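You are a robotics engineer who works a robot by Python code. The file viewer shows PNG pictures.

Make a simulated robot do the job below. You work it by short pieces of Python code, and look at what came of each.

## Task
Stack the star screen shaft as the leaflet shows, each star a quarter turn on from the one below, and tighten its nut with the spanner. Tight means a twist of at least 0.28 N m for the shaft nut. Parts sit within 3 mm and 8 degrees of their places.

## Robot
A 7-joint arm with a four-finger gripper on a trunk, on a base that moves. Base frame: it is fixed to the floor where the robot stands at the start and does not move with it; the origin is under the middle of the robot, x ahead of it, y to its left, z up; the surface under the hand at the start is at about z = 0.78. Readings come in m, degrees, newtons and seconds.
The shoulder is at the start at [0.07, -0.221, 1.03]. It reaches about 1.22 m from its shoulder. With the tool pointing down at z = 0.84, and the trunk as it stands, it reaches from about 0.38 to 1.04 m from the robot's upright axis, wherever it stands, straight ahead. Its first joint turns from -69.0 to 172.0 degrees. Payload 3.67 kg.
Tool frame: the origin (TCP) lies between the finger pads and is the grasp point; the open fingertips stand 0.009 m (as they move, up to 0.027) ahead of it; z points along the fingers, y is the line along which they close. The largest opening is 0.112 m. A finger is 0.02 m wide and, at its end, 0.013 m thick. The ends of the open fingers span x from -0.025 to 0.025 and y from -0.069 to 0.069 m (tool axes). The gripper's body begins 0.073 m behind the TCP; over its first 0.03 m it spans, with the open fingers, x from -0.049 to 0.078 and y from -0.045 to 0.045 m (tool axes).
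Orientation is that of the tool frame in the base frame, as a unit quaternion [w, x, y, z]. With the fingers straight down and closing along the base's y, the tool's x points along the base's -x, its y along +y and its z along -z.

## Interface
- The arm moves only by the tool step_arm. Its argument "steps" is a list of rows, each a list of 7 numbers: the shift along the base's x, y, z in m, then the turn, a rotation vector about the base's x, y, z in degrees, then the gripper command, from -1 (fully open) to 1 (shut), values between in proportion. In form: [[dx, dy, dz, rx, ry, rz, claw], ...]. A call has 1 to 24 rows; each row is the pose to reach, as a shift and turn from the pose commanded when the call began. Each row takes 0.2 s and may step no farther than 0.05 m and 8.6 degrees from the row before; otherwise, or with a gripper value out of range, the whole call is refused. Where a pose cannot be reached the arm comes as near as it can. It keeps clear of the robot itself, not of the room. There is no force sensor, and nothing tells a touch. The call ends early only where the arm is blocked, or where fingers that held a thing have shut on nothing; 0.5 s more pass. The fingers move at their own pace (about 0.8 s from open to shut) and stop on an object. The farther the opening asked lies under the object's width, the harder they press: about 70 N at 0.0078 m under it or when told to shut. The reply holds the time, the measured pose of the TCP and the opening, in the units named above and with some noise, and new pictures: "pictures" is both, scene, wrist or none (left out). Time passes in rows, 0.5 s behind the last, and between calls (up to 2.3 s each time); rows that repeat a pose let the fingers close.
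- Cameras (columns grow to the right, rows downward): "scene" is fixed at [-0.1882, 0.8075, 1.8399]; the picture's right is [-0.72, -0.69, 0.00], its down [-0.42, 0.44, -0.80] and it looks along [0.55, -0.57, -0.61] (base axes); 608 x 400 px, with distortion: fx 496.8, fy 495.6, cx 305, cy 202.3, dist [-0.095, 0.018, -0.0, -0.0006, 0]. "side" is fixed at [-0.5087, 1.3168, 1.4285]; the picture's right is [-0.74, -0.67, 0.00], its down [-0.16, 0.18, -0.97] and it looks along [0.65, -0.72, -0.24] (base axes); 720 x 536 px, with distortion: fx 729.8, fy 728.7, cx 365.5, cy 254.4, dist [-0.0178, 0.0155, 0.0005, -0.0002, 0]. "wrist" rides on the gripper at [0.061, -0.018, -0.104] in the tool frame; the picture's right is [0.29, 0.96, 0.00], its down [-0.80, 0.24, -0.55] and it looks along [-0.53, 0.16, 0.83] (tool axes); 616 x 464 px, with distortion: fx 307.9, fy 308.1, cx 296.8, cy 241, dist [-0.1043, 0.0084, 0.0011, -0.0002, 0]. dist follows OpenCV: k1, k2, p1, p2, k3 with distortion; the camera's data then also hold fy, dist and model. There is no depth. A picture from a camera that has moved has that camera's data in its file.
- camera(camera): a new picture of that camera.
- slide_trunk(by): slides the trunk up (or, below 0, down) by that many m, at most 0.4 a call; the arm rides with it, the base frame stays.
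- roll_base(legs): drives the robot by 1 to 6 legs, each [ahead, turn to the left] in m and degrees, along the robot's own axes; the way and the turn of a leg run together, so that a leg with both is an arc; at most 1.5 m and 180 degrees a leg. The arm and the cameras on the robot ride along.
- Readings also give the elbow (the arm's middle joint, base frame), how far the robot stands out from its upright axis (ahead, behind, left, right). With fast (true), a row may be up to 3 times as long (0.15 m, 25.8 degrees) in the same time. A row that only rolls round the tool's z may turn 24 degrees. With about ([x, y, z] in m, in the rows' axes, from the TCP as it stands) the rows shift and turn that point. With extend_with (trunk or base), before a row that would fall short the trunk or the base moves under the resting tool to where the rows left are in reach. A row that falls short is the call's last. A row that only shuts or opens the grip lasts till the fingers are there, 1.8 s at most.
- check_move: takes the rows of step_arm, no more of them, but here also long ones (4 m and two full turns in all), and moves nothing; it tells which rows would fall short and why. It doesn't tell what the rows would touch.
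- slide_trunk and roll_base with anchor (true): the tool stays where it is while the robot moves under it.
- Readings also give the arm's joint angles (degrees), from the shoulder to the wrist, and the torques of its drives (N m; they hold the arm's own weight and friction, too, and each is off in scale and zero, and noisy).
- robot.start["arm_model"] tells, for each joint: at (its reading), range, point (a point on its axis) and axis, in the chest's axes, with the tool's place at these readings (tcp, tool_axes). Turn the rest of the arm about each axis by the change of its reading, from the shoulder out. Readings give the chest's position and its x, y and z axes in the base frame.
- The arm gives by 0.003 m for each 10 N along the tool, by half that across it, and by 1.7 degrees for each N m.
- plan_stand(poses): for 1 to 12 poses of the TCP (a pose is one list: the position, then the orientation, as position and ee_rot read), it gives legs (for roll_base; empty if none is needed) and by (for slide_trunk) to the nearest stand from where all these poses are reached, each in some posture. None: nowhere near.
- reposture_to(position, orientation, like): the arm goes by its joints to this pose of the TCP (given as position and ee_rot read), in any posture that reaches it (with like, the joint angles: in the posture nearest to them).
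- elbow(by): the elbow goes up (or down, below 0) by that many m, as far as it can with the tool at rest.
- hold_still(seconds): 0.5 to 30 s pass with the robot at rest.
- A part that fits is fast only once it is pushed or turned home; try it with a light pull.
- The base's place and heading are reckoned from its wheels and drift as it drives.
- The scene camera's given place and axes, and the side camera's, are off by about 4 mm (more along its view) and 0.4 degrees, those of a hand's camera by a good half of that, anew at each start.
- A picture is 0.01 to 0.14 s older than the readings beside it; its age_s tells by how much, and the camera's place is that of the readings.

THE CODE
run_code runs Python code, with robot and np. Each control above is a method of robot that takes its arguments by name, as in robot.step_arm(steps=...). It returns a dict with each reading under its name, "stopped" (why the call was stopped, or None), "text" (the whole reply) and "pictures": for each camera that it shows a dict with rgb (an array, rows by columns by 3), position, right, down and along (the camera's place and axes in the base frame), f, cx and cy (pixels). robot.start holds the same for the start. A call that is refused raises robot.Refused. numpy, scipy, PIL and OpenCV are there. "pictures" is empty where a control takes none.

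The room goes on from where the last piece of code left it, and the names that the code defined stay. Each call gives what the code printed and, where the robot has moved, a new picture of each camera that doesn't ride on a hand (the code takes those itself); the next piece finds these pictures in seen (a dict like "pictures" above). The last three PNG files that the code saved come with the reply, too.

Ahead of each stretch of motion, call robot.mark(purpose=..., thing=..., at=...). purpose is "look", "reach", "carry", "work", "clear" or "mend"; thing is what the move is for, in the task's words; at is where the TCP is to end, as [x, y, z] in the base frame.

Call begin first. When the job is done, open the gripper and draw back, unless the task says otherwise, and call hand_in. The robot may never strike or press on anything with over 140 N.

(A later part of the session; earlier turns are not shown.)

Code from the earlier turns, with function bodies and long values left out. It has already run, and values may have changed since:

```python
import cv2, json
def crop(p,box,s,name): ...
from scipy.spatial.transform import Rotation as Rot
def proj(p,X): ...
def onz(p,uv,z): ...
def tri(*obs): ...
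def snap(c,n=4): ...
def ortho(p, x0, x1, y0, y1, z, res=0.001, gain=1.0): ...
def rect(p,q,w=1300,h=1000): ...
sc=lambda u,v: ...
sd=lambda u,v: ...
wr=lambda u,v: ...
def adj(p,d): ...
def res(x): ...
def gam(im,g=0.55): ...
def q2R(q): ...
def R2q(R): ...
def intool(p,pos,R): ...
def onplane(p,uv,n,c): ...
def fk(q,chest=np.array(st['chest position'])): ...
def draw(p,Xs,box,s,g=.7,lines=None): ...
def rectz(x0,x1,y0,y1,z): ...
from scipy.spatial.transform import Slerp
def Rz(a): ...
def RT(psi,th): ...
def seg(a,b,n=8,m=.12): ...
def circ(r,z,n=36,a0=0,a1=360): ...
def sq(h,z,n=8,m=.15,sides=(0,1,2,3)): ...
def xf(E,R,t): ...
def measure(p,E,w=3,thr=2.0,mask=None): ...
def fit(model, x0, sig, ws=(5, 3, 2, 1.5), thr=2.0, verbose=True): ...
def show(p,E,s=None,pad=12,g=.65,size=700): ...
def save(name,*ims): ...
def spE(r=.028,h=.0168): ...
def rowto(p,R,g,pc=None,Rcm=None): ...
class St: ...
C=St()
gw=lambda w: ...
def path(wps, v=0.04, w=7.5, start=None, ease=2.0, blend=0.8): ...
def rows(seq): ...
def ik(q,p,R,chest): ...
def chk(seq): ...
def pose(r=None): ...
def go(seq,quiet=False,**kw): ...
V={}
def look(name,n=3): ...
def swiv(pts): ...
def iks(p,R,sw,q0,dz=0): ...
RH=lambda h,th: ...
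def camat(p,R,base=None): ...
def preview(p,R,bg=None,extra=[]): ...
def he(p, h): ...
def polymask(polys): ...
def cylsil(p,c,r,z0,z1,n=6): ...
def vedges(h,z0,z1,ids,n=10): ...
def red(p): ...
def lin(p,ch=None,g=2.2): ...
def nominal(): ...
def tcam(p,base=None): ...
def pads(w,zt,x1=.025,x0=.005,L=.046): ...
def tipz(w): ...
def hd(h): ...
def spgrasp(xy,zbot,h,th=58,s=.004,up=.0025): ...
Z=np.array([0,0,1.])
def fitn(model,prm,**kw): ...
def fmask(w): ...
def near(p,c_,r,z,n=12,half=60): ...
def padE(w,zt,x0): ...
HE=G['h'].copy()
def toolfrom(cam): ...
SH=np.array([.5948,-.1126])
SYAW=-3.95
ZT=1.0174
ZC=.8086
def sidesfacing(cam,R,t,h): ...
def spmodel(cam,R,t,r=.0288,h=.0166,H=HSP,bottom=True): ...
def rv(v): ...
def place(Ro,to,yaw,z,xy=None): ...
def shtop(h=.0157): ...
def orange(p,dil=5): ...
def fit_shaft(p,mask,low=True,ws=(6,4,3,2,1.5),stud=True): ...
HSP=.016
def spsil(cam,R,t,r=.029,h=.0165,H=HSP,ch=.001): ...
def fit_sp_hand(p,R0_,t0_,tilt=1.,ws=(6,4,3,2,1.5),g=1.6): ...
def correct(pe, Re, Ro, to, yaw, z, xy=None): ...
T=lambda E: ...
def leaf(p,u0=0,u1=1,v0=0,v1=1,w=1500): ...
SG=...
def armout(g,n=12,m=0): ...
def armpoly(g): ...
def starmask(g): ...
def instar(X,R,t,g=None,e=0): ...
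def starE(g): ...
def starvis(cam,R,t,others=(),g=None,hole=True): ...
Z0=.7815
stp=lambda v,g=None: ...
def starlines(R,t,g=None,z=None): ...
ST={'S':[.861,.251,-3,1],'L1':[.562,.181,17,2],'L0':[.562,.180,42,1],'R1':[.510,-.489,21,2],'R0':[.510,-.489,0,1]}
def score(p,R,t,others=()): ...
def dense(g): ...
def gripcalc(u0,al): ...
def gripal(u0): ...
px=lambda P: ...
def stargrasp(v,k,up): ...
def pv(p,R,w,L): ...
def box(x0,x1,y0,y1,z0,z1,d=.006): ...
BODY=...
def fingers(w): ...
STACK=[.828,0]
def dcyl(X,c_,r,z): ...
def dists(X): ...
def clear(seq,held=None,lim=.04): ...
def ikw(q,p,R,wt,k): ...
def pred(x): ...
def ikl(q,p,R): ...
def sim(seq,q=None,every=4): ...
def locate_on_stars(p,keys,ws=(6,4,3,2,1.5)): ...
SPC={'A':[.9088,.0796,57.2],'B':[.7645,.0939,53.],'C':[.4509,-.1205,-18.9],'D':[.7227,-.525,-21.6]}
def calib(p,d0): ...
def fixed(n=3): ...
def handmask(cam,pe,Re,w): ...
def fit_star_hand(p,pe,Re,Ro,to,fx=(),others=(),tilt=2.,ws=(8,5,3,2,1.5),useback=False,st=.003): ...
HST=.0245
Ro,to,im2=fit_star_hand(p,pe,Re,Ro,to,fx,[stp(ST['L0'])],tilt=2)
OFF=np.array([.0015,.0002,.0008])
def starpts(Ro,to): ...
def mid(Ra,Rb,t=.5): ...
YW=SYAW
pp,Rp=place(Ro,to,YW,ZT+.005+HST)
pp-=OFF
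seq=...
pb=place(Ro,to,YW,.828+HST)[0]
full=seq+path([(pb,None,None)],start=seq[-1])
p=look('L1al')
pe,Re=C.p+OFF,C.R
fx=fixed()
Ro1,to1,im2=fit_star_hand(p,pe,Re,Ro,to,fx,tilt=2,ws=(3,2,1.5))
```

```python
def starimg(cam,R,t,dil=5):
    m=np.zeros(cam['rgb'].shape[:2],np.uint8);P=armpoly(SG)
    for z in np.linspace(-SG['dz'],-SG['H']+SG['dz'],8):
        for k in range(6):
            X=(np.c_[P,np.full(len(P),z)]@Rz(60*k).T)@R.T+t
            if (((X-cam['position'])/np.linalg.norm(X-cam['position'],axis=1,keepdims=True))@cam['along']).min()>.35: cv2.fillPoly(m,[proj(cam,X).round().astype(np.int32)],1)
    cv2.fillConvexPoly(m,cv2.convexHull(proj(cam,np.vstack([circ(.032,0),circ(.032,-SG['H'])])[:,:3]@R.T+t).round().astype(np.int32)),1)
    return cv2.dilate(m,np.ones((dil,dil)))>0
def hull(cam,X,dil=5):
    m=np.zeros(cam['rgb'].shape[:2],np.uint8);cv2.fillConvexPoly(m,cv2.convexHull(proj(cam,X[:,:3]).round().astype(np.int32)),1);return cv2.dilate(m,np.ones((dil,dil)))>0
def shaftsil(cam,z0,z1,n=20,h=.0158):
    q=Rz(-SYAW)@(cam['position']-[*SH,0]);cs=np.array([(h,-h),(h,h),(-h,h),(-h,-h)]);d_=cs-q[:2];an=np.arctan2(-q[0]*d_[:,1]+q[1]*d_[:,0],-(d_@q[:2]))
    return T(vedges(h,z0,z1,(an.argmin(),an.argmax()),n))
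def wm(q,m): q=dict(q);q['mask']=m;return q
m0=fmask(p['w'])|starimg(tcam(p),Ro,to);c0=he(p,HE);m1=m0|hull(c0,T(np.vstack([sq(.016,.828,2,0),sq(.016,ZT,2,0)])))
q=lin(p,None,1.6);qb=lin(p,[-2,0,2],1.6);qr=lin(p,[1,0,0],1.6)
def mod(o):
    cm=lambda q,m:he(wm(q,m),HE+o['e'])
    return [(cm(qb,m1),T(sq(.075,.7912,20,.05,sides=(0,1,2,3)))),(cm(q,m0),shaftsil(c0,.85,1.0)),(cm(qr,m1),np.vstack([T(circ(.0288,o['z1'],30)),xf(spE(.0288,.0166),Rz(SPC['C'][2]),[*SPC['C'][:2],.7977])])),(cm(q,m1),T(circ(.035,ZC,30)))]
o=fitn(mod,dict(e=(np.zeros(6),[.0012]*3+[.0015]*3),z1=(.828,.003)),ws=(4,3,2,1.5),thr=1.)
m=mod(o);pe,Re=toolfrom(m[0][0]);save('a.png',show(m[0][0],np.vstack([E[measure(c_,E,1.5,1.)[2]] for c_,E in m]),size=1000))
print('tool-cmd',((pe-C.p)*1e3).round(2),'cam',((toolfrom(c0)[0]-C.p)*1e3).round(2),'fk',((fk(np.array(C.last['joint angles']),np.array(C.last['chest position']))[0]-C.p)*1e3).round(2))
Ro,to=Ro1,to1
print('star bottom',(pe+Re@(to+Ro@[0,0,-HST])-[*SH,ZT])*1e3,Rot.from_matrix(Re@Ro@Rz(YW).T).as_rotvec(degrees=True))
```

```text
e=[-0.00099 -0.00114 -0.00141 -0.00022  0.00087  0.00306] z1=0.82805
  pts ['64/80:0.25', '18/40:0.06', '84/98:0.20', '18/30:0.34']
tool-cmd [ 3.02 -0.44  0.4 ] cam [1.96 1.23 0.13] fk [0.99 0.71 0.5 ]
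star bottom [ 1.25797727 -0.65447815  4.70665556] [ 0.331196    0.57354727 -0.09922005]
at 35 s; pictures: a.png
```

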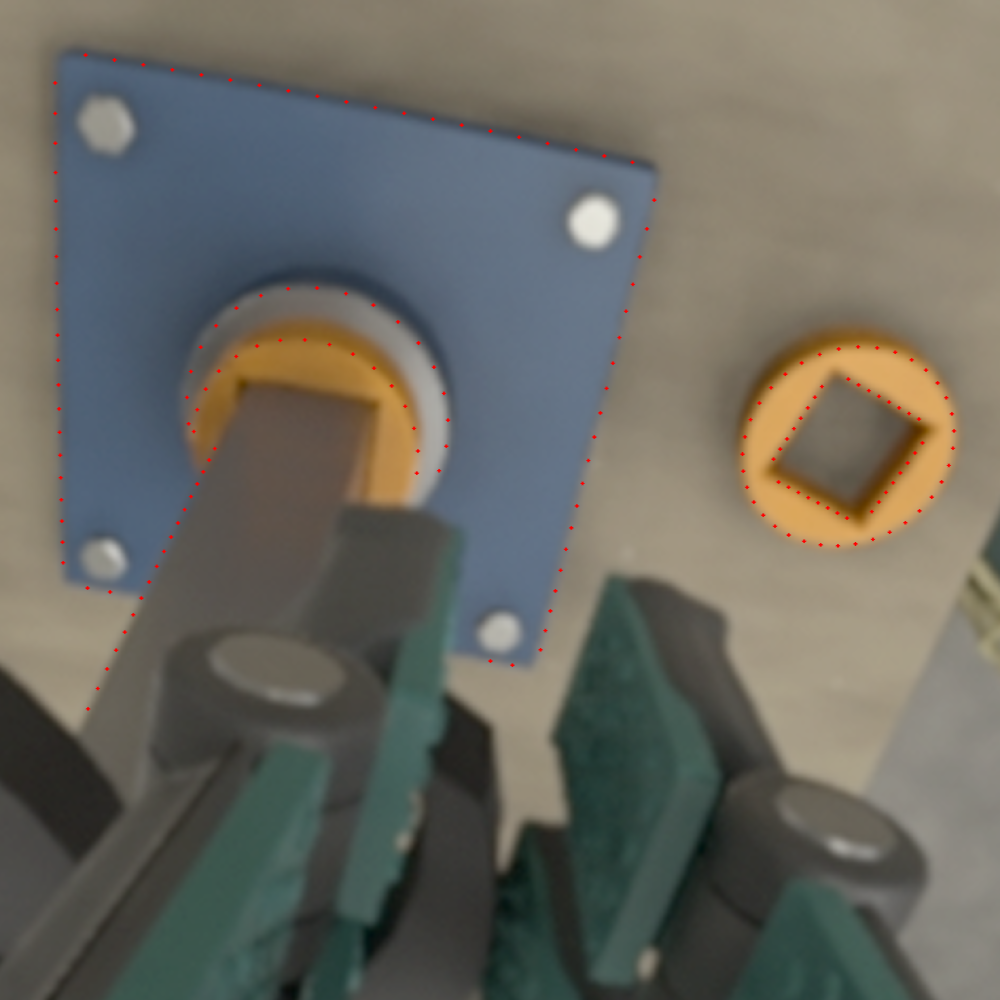

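```python
p1,R1=correct(pe+[.0002,-.0002,0],Re,Ro,to,YW,ZT+HST); print((p1-C.p)*1e3)
go(path([(p1+.003*Z,R1,None,.004),(p1-.007*Z,R1,None,.005)]))
p=look('L1in');pe2,Re2=C.p+(pe-V['L1al']['cp']),Re@V['L1al']['cR'].T@C.R
fx=fixed();Ro1,to1,im2=fit_star_hand(p,pe2,Re2,Ro,to,fx,tilt=2,ws=(3,2,1.5));save('b.png',im2)
```

```text
[-1.65731102  0.94627069 -4.84141843]
t 35.8 p [ 0.5421 -0.1748  1.0421] err mm [1.1 1.3 1.1] deg [-0.1   0.09 -0.16] w 0.0157
  q [155.4, 47.9, 42.9, 126.6, 130.6, 66.3, 154.6] tau [21.44, -18.76, 11.93, -12.24, 0.01, -0.56, 0.12] elb [0.2471, -0.5922, 1.3532] chest [0.0005, -0.001, 1.0299]
  pts ['63/136:0.19', '113/135:0.14', '57/76:0.18']
t=[-0.06939 -0.03938  0.02049] r=[-0.00383  0.00186  0.00156] f=[ 0.00138 -0.00115  0.00035]
  pts ['63/137:0.19', '114/136:0.15', '57/76:0.19']
  change in hand mm [ 0.24  0.32 -0.24] deg [-0.14 -0.32 -0.42]
at 36 s; pictures: scene, side, b.png
```

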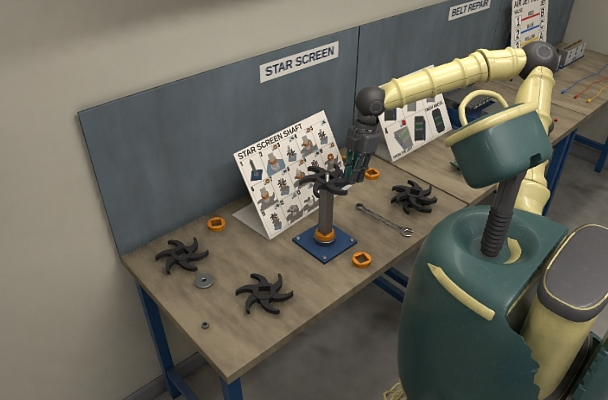

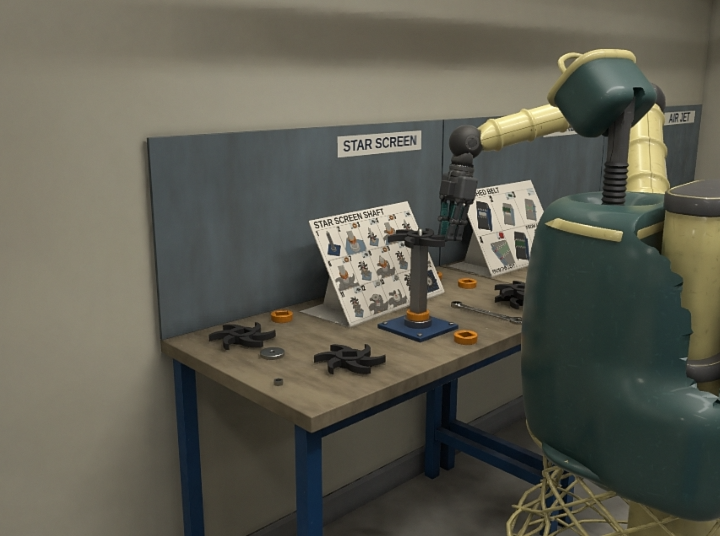

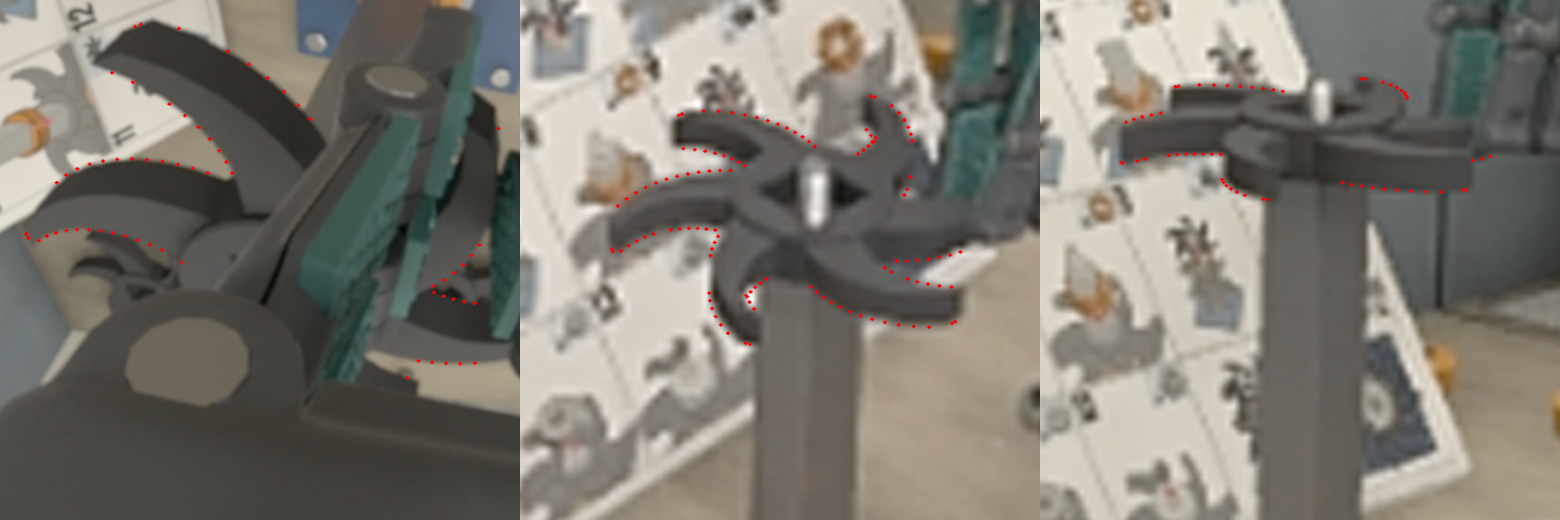

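```python
pb=p1-(ZT-.828+.0005)*Z
go(path([(C.p-.02*Z,None,None,.012),(pb+.015*Z,None,None,.02),(pb,None,None,.008)]))
p=look('L1dn');pe2,Re2=C.p+(pe-V['L1al']['cp']),Re@V['L1al']['cR'].T@C.R
fx=fixed();Ro1,to1,im2=fit_star_hand(p,pe2,Re2,Ro,to,fx,tilt=2,ws=(3,2,1.5));save('b.png',im2);crop(p,(0,0,616,464),2,'a.png')
```

```text
t 38.5 p [ 0.5411 -0.1752  0.8592] err mm [0.1 0.9 1.1] deg [ 0.06  0.07 -0.16] w 0.0157
  q [143.1, 45.3, 33.7, 133.5, 112.0, 48.1, 162.7] tau [24.23, -15.72, 11.03, -7.03, 0.12, -0.56, 0.3] elb [0.3213, -0.5763, 1.3144] chest [0.0002, -0.0008, 1.0299]
  pts ['65/136:0.18', '120/141:0.16', '62/82:0.14']
t=[-0.06908 -0.03962  0.02017] r=[ 0.00324 -0.00606 -0.00743] f=[ 0.00073 -0.0007  -0.00136]
  pts ['65/137:0.18', '121/142:0.15', '61/81:0.13']
  change in hand mm [ 0.44 -0.06  0.02] deg [ 0.28 -0.13 -0.49]
at 39 s; pictures: scene, side, b.png, a.png
```

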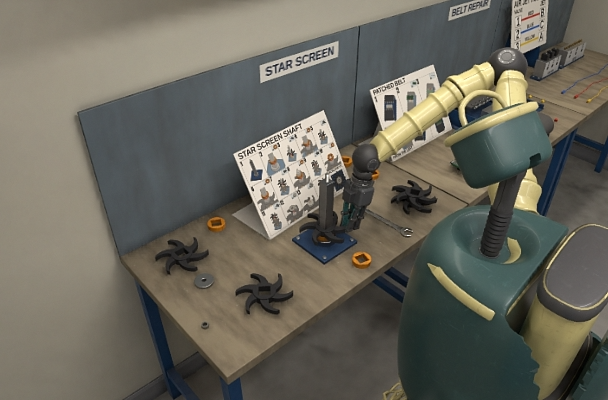

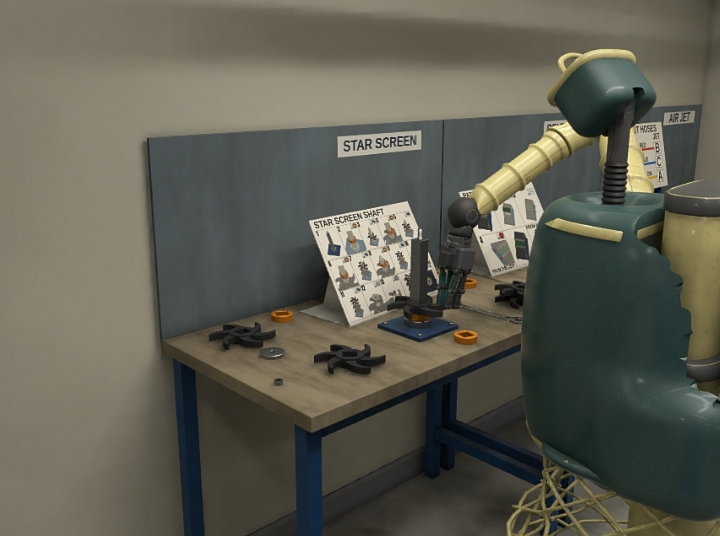

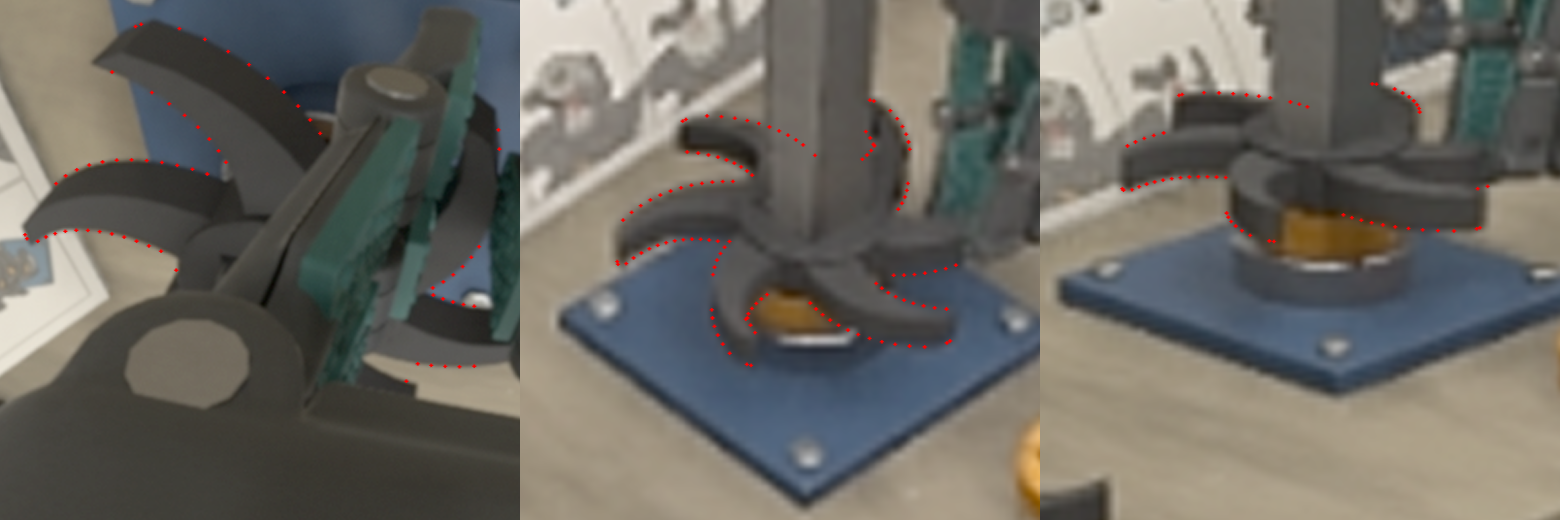

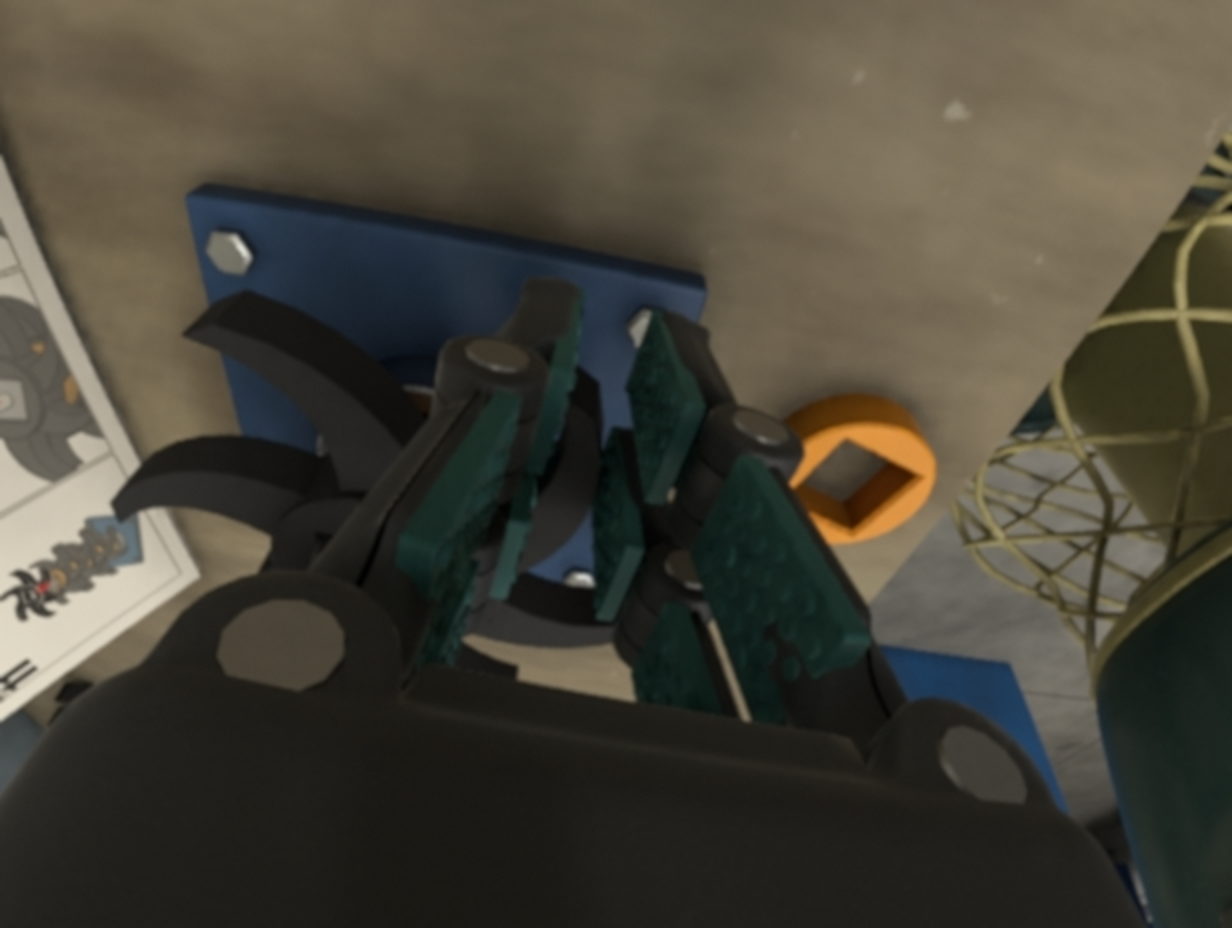

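```python
STACK[:]=[.8525,1];del SPC['B']
def clear(seq,held=None,lim=.04):
    best={};prev=(C.p,C.R,C.g)
    for i,cur in enumerate(seq):
        for t in (.5,1):
            p,R,g=prev[0]*(1-t)+cur[0]*t,mid(prev[1],cur[1],t),cur[2]
            for nm,X in (('body',BODY),('fing',fingers(max(.015,(1-g)*.056)))) + ((('held',held),) if held is not None else ()):
                for k,v in dists(X@R.T+p).items():
                    if v<best.get((nm,k),(lim,))[0]: best[nm,k]=(round(float(v),4),i)
        prev=cur
    print(len(seq),best)
def xhead(R): return np.degrees(np.arctan2(R[1,0],R[0,0]))
def star_release():
    s=[(C.p.copy(),C.R,gw(.027))]
    return s,[(C.p+.012*hd(xhead(C.R))+.035*Z,None,gw(.027),.022)]
HP=-55;pg,Rg=spgrasp(SPC['D'],Z0,HP,s=.003,up=.002);pg-=OFF
pre=pg+.03*Z-.012*hd(HP)
s,w0=star_release()
seq=s+path(w0+[((.59,-.33,.91),RT(-82,10),gw(.06)),(pre+.025*Z-.03*hd(HP),RT(HP-3,53),gw(.078)),(pre,Rg,gw(.078),.025)],start=s[-1])
clear(seq[2:]+[(pg,Rg,gw(.074))]);chk(seq+[(pg,Rg,0)]);q=sim(seq)
sim(path([((.66,-.35,1.03),RT(-48,58),None),(np.r_[SH,1.1],RT(-37,58),None),(np.r_[SH,.89],RT(-37,58),None)],start=(pg,Rg,0)),q)
```

```text
16 {('body', 'shaft'): (0.0237, 0), ('fing', 'shaft'): (0.0287, 0), ('fing', 'stack'): (0.0, 0), ('fing', 'R1'): (0.0384, 10), ('fing', 'leaf'): (0.0348, 15), ('fing', 'table'): (0.0028, 15), ('body', 'R1'): (0.0307, 15), ('body', 'leaf'): (0.0384, 15), ('body', 'table'): (0.033, 15)}
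18 every row is in reach
3 [ 0.545 -0.204  0.893] [147.  48.  34. 132. 115.  55. 156.] elb [ 0.29 -0.6   1.32] sw 57 d_shaft 0.125
7 [ 0.596 -0.338  0.907] [150.  48.  27. 125. 106.  71. 134.] elb [ 0.28 -0.6   1.33] sw 54 d_shaft 0.162
11 [ 0.656 -0.429  0.886] [148.  43.  18. 124.  78.  71. 132.] elb [ 0.3  -0.56  1.35] sw 45 d_shaft 0.191
15 [ 0.708 -0.506  0.852] [142.  40.  10. 122.  51.  71. 137.] elb [ 0.34 -0.55  1.33] sw 38 d_shaft 0.205
16 [ 0.711 -0.511  0.847] [142.  40.   9. 121.  49.  71. 138.] elb [ 0.35 -0.55  1.32] sw 37 d_shaft 0.245
3 [ 0.693 -0.446  0.91 ] [148.  37.  13. 127.  55.  73. 135.] elb [ 0.32 -0.53  1.37] sw 38 d_shaft 0.186
7 [ 0.66  -0.349  1.024] [158.  32.  22. 132.  69.  75. 129.] elb [ 0.27 -0.48  1.44] sw 37 d_shaft 0.148
11 [ 0.621 -0.21   1.071] [160.  23.  36. 134.  81.  77. 130.] elb [ 0.27 -0.4   1.48] sw 32 d_shaft 0.149
15 [ 0.595 -0.113  1.051] [157.  14.  44. 134.  85.  77. 136.] elb [ 0.29 -0.32  1.49] sw 27 d_shaft 0.207
19 [ 0.595 -0.113  0.902] [143.   6.  38. 137.  73.  77. 156.] elb [ 0.41 -0.25  1.43] sw 26 d_shaft 0.176
20 [ 0.595 -0.113  0.89 ] [142.   5.  38. 137.  72.  78. 157.] elb [ 0.42 -0.24  1.42] sw 26 d_shaft 0.173
at 39 s; pictures: scene, side
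```

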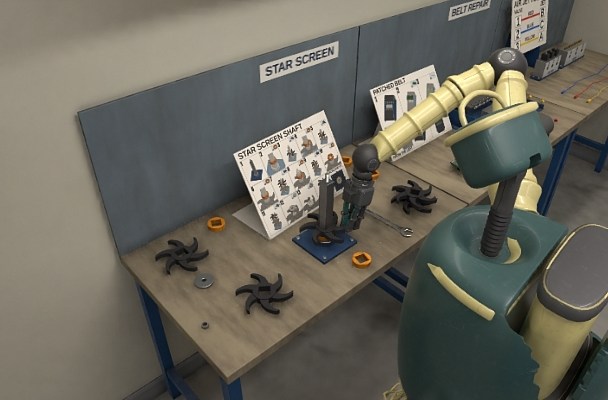

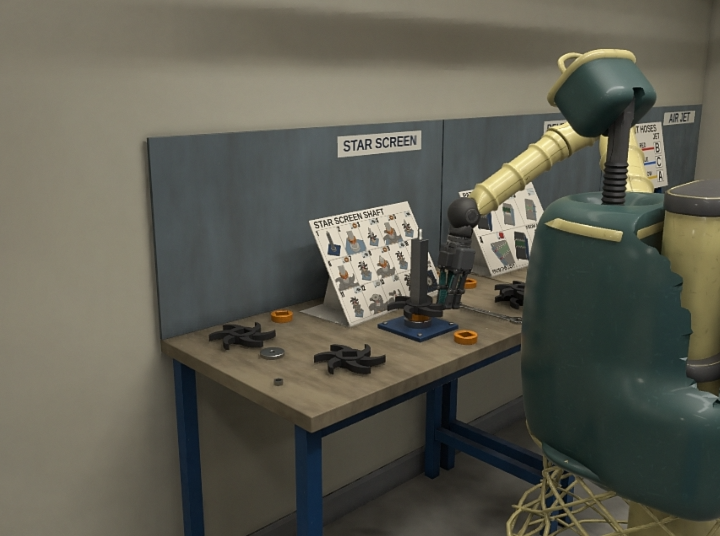

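```python
robot.mark(purpose='reach',thing='spacer',at=pg.tolist())
go(seq);p=look('Dpre');crop(p,(0,0,616,464),2,'a.png')
def locate_sp(p,v,ws=(8,5,3,2,1.5),sig=.004):
    c0=he(p,HE);q2=wm(he(lin(p,[1,0,0],1.6),HE),fmask(p['w']));q=wm(he(lin(p,[1,0,-1.3],1.6),HE),q2['mask'])
    def mod(o):
        A,B=spsil(c0,Rz(o['a']),o['t']);return [(q,A[:36]),(q2,B)]
    o=fitn(mod,dict(t=([v[0],v[1],Z0+HSP],[sig,sig,.001]),a=(v[2],8)),ws=ws,thr=1.)
    return o['t'],o['a'],show(c0,np.vstack([m[1] for m in mod(o)]))
t_,a_,im=locate_sp(p,SPC['D']);save('b.png',im);pe,Re=toolfrom(he(p,HE));print((pe-C.p)*1e3)
```

```text
t 43.1 p [ 0.7129 -0.5093  0.8493] err mm [1.7 1.7 1.9] deg [ 0.14 -0.3  -0.3 ] w 0.0763
  q [141.7, 40.0, 9.8, 121.3, 49.3, 71.1, 137.6] tau [28.18, -20.78, 9.39, -7.68, -0.79, 0.91, 0.12] elb [0.3478, -0.5495, 1.3227] chest [0.0002, -0.0011, 1.0294]
t=[ 0.72197 -0.52366  0.79782] a=-21.07311
  pts ['36/36:0.13', '52/52:0.17']
[3.458635   2.23480511 2.76437425]
at 43 s; pictures: scene, side, a.png, b.png
```

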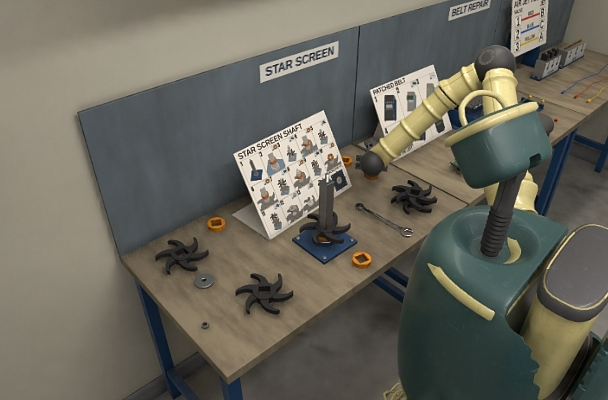

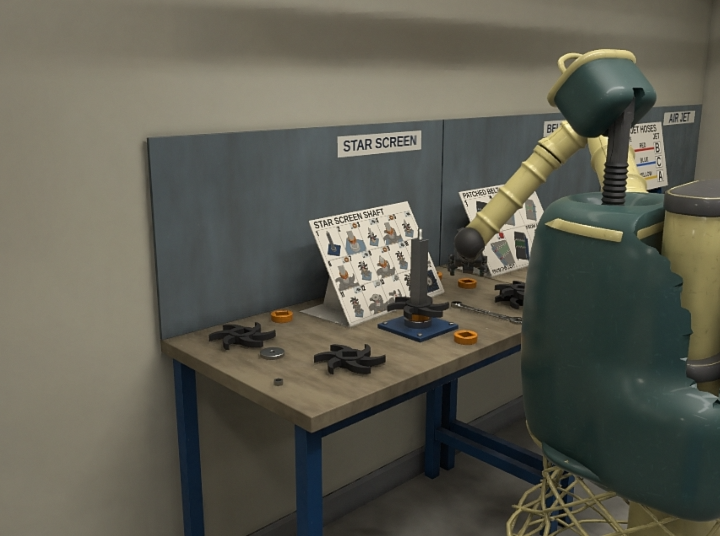

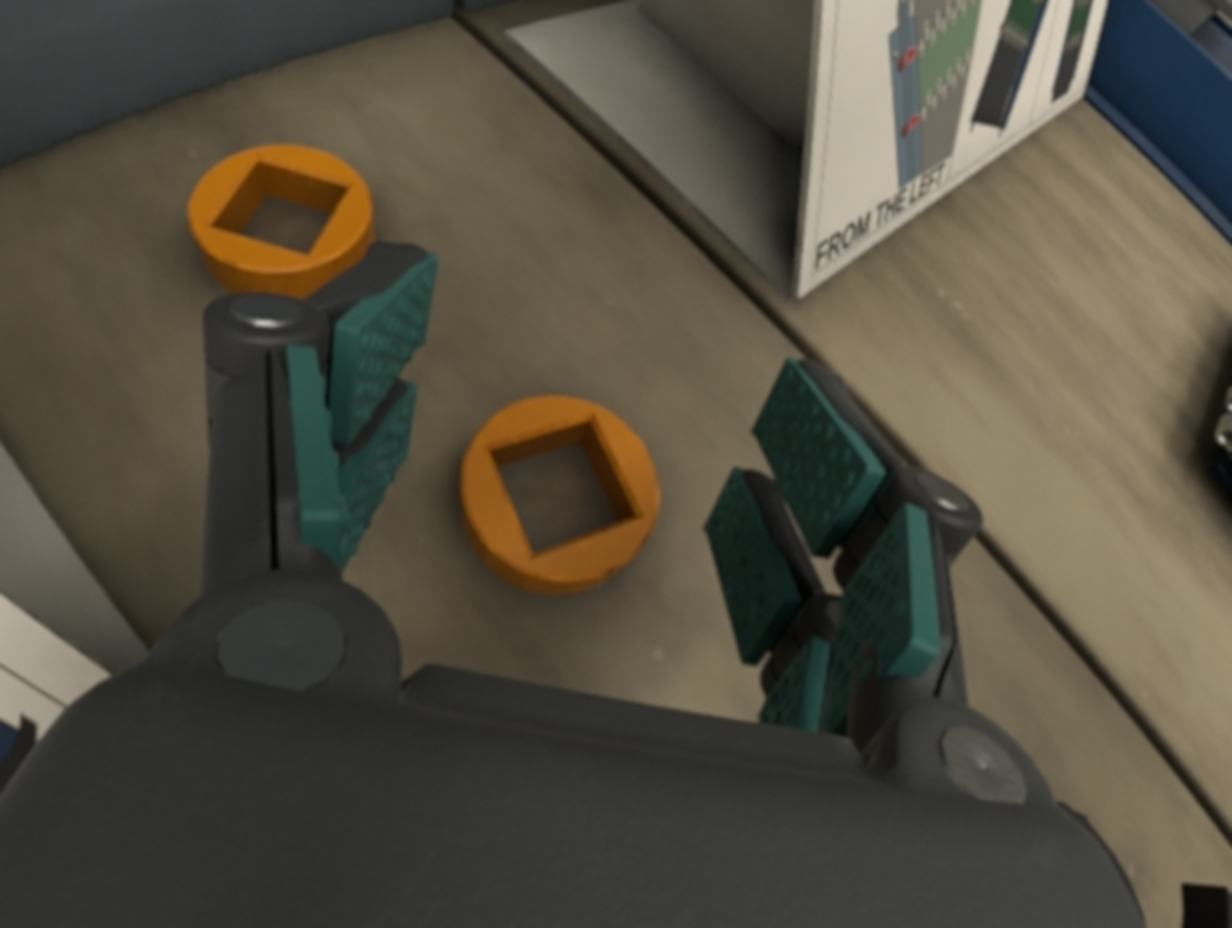

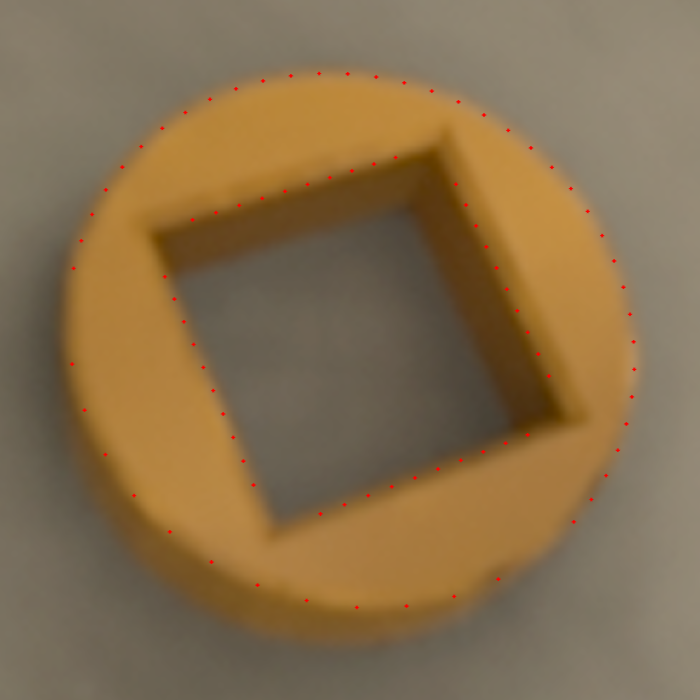

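```python
c0=he(p,HE);cs=onz(c0,[wr(261,162),wr(350,187),wr(309,254),wr(213,226)],Z0+HSP);print(cs)
dd=cs[0]-cs[3];tE,aE,im=locate_sp(p,[*cs.mean(0)[:2],np.degrees(np.arctan2(dd[1],dd[0]))]);SPC['E']=[tE[0],tE[1],aE]
pg,Rg=spgrasp(t_,t_[2]-HSP,HP,s=.003,up=.0025);pg=pg-(pe-C.p);print(pg)
seq=path([(pg+.012*Z,Rg,gw(.074),.02),(pg,Rg,gw(.072),.012)])+[(pg,Rg,gw(.050))]
offp=pe-C.p;offR=Re@C.R.T
go(seq);p=look('Dg');Re=offR@C.R;pe=C.p+offp
Ro,to,im=fit_sp_hand(p,Re.T@Rz(a_),Re.T@(t_-pe),tilt=.2);save('a.png',im);print(Re.T@(t_-pe))
```

```text
[[ 0.87478529 -0.52694192  0.7975    ]
 [ 0.84797566 -0.54413577  0.7975    ]
 [ 0.83100459 -0.51634519  0.7975    ]
 [ 0.85838521 -0.49934935  0.7975    ]]
t=[ 0.85426 -0.52161  0.79741] a=-58.22373
  pts ['36/36:0.16', '45/52:0.10']
[ 0.71543883 -0.5215142   0.81625073]
t 44.7 p [ 0.7167 -0.5194  0.8176] err mm [1.3 2.1 1.3] deg [ 0.07  0.03 -0.17] w 0.0576
  q [138.0, 40.6, 9.7, 119.8, 46.6, 70.8, 139.3] tau [29.07, -18.66, 8.92, -6.35, -0.81, 0.89, 0.02] elb [0.3632, -0.5561, 1.3014] chest [0.0002, -0.0011, 1.0295]
t=[-0.01382  0.00001  0.01563] r=[ 0.39742  0.09105 -0.17535]
  pts ['73/92:0.24', '45/52:0.21']
[-0.01513338  0.00006288  0.01577941]
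at 45 s; pictures: scene, side, a.png
```

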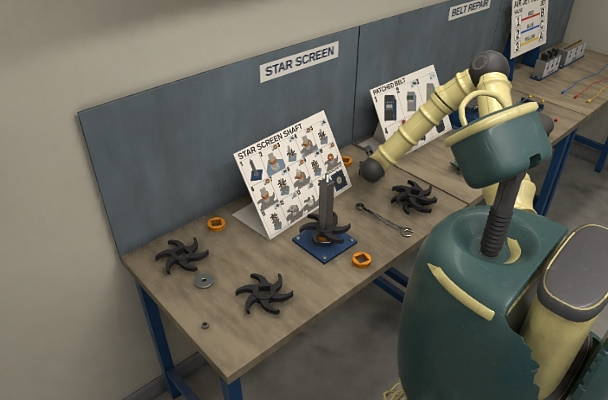

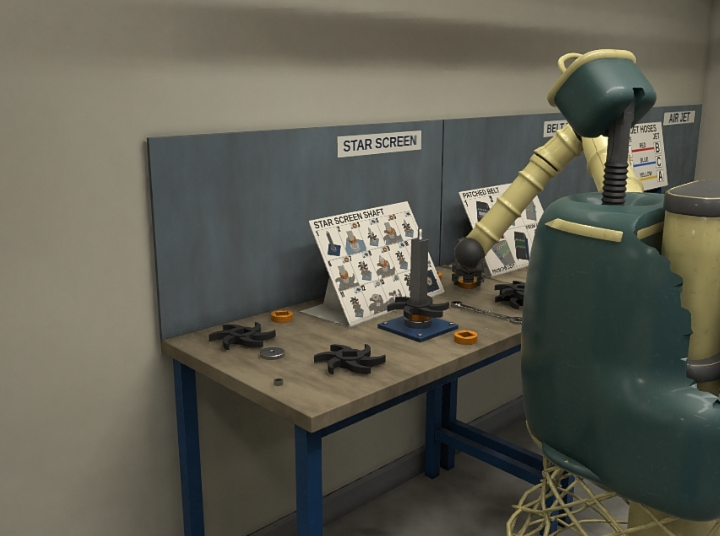

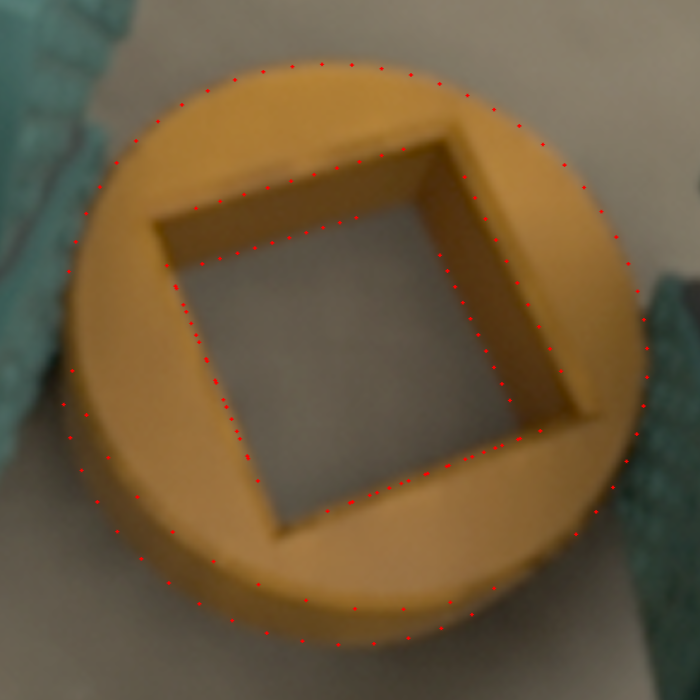

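```python
def carry_checked(seq,held,tail=()):
    clear(seq,held);full=list(seq)+list(tail);k=int(np.ceil(len(full)/24))
    t=robot.check_move(steps=rows(full[::-1][::k][::-1]))['text'];print(t);assert t.startswith('every')
    prev=(C.p,C.R,C.g)
    for p_,R_,g_ in seq:
        d_=dists(BODY@R_.T+p_);assert min(d_.values())>.012,d_
sppts=lambda Ro,to:np.vstack([circ(.029,0),circ(.029,-HSP),sq(.0165,-HSP)])[:,:3]@Ro.T+to
YW=SYAW;pp,Rp=place(Ro,to,YW,ZT+.005+HSP);pp-=OFF;pb=place(Ro,to,YW,STACK[0]+HSP)[0]
seq=path([(C.p+[-.004,0,.05],None,None,.025),((.665,-.38,1.03),mid(C.R,Rp),None),(pp+[.02,-.07,.056],Rp,None),(pp+.042*Z,Rp,None,.03),(pp,Rp,None,.015)])
carry_checked(seq,sppts(Ro,to),[(pb,Rp,C.g)])
robot.mark(purpose='carry',thing='spacer',at=pb.tolist());del SPC['D']
go(seq);p=look('Dal')
def align_sp(p):
    global Ro,to,pe,Re
    Ro,to,im=fit_sp_hand(p,Ro,to,tilt=.3)
    cam,im2=fit_shaft(p,fmask(p['w'])|orange(p,3),low=False)
    pe,Re=toolfrom(cam); print('tool-cmd',(pe-C.p)*1e3,Rot.from_matrix(Re@C.R.T).as_rotvec(degrees=True))
    print('spacer bottom',(pe+Re@(to+Ro@[0,0,-HSP])-[*SH,ZT])*1e3,Rot.from_matrix(Re@Ro@Rz(YW).T).as_rotvec(degrees=True))
    save('a.png',im,im2)
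align_sp(p)
```

```text
21 {('body', 'R1'): (0.0286, 0), ('body', 'R0'): (0.0396, 0), ('body', 'table'): (0.0356, 0), ('fing', 'table'): (0.0035, 0), ('held', 'table'): (0.0024, 0), ('held', 'shaft'): (0.0042, 20), ('fing', 'shaft'): (0.0058, 20)}
every row is in reach
t 49.3 p [ 0.5898 -0.1076  1.059 ] err mm [1.2 1.5 1.4] deg [ 0.04  0.18 -0.05] w 0.0576
  q [150.3, 19.9, 52.1, 133.9, 83.8, 88.5, 135.1] tau [23.33, 0.1, 9.17, -11.8, -0.82, 1.04, 0.02] elb [0.336, -0.3711, 1.4509] chest [0.0003, -0.0007, 1.0294]
t=[-0.01354 -0.0001   0.0155 ] r=[-0.20887  0.51594 -0.0599 ]
  pts ['68/92:0.22', '42/52:0.16']
e=[ 0.00188  0.00001  0.00108 -0.00149  0.00058 -0.00029] rs=0.00495 hs=0.01628
  pts ['23/24:0.07', '14/56:0.06']
tool-cmd [2.54036799 0.44449302 2.47773785] [-0.01405098  0.17006895 -0.1434357 ]
spacer bottom [0.87806551 0.24289524 6.97736852] [-0.18630751  0.6993829  -0.2031417 ]
at 49 s; pictures: scene, side, a.png
```

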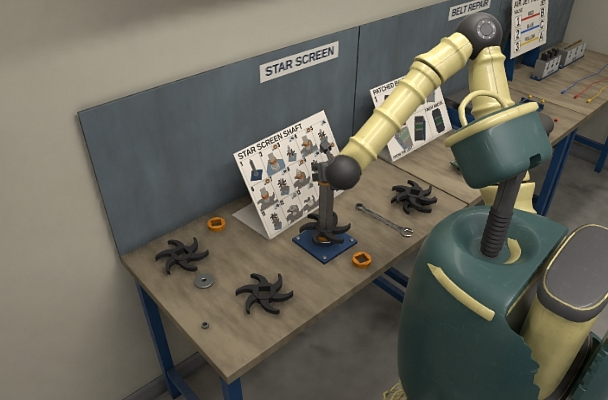

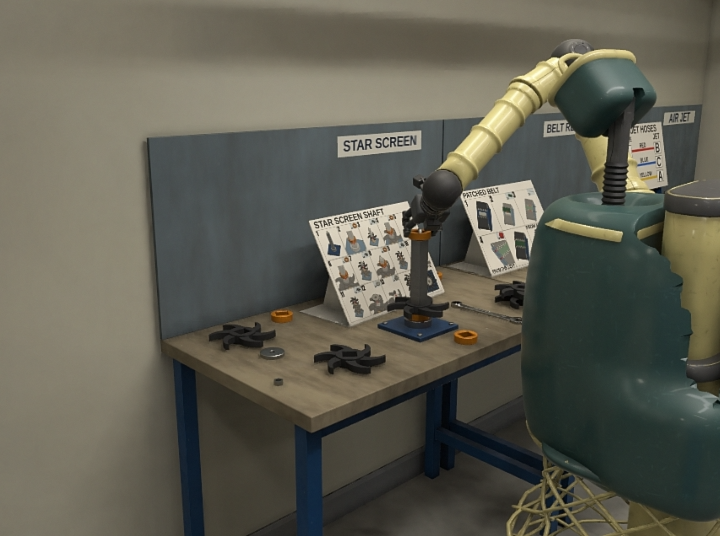

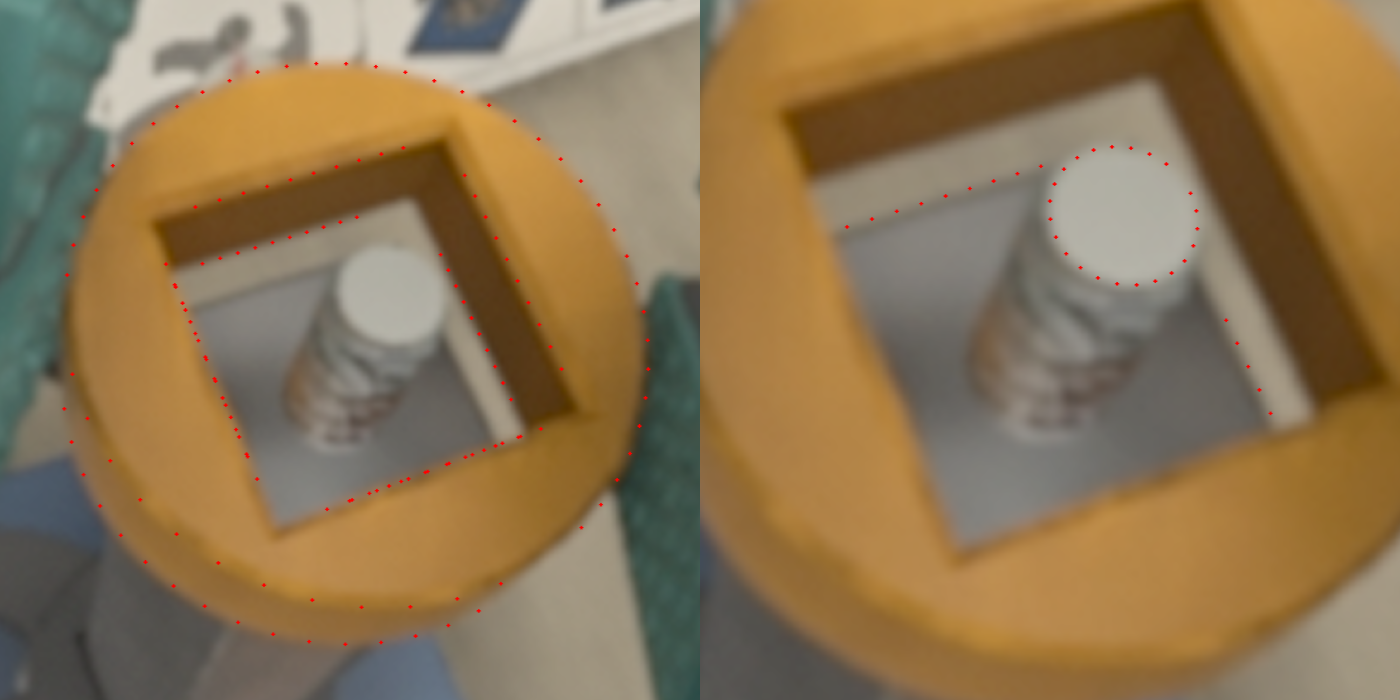

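```python
def fkerr(): return fk(np.array(C.last['joint angles']),np.array(C.last['chest position']))[0]-C.p
def insert_sp(zseat):
    global p1,R1
    p1,R1=correct(pe,Re,Ro,to,YW,ZT+HSP);R1=mid(C.R,R1,.6);p1=C.p+(np.r_[SH,ZT]-(pe+R1@C.R.T@Re@(to+Ro@[0,0,-HSP])))
    e0=fkerr();t0=np.array(C.last['joint torques'])
    go(path([(p1+.003*Z,R1,None,.005),(p1-.007*Z,R1,None,.006)]))
    f=look('in',1);Ro2,to2,im=fit_sp_hand(f,Ro,to,tilt=3,ws=(3,2));dz=fkerr()[2]-e0[2];dt=np.array(C.last['joint torques'])-t0;print('dz',dz,dt.round(1))
    assert dz<.0022 and np.linalg.norm(to2-to)<.0015
    pb=p1-(ZT-zseat)*Z
    go(path([(C.p-.012*Z,None,None,.012),(pb+.012*Z,None,None,.022),(pb,None,None,.008)]));print('fkerr',fkerr()*1e3)
insert_sp(STACK[0]+.001)
p=look('Ddn');crop(p,(0,0,616,464),2,'a.png')
```

```text
t 50.6 p [ 0.5882 -0.1073  1.0443] err mm [0.8 2.1 0.7] deg [ 0.21  0.17 -0.23] w 0.0576
  q [149.3, 19.4, 51.6, 134.8, 82.6, 88.2, 137.4] tau [23.43, 0.58, 7.59, -11.11, -1.09, 0.68, 0.25] elb [0.3425, -0.3697, 1.4497] chest [0.0001, -0.0007, 1.0293]
t=[-0.01348 -0.00015  0.01545] r=[ 0.26049 -0.12905  0.12633]
  pts ['55/92:0.18', '40/52:0.20']
dz -0.0006002472089832178 [ 0.1  0.5 -1.6  0.7 -0.3 -0.4  0.2]
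t 53.0 p [ 0.5867 -0.1081  0.889 ] err mm [-0.7  1.3  2.3] deg [ 0.06  0.33 -0.35] w 0.0576
  q [134.9, 11.5, 44.5, 137.0, 70.8, 88.4, 155.0] tau [25.62, 1.6, 7.51, -6.69, -0.98, -0.25, 0.23] elb [0.4548, -0.3004, 1.3764] chest [-0.0002, -0.001, 1.0296]
fkerr [0.66996617 1.18311378 1.53911563]
at 53 s; pictures: scene, side, a.png
```

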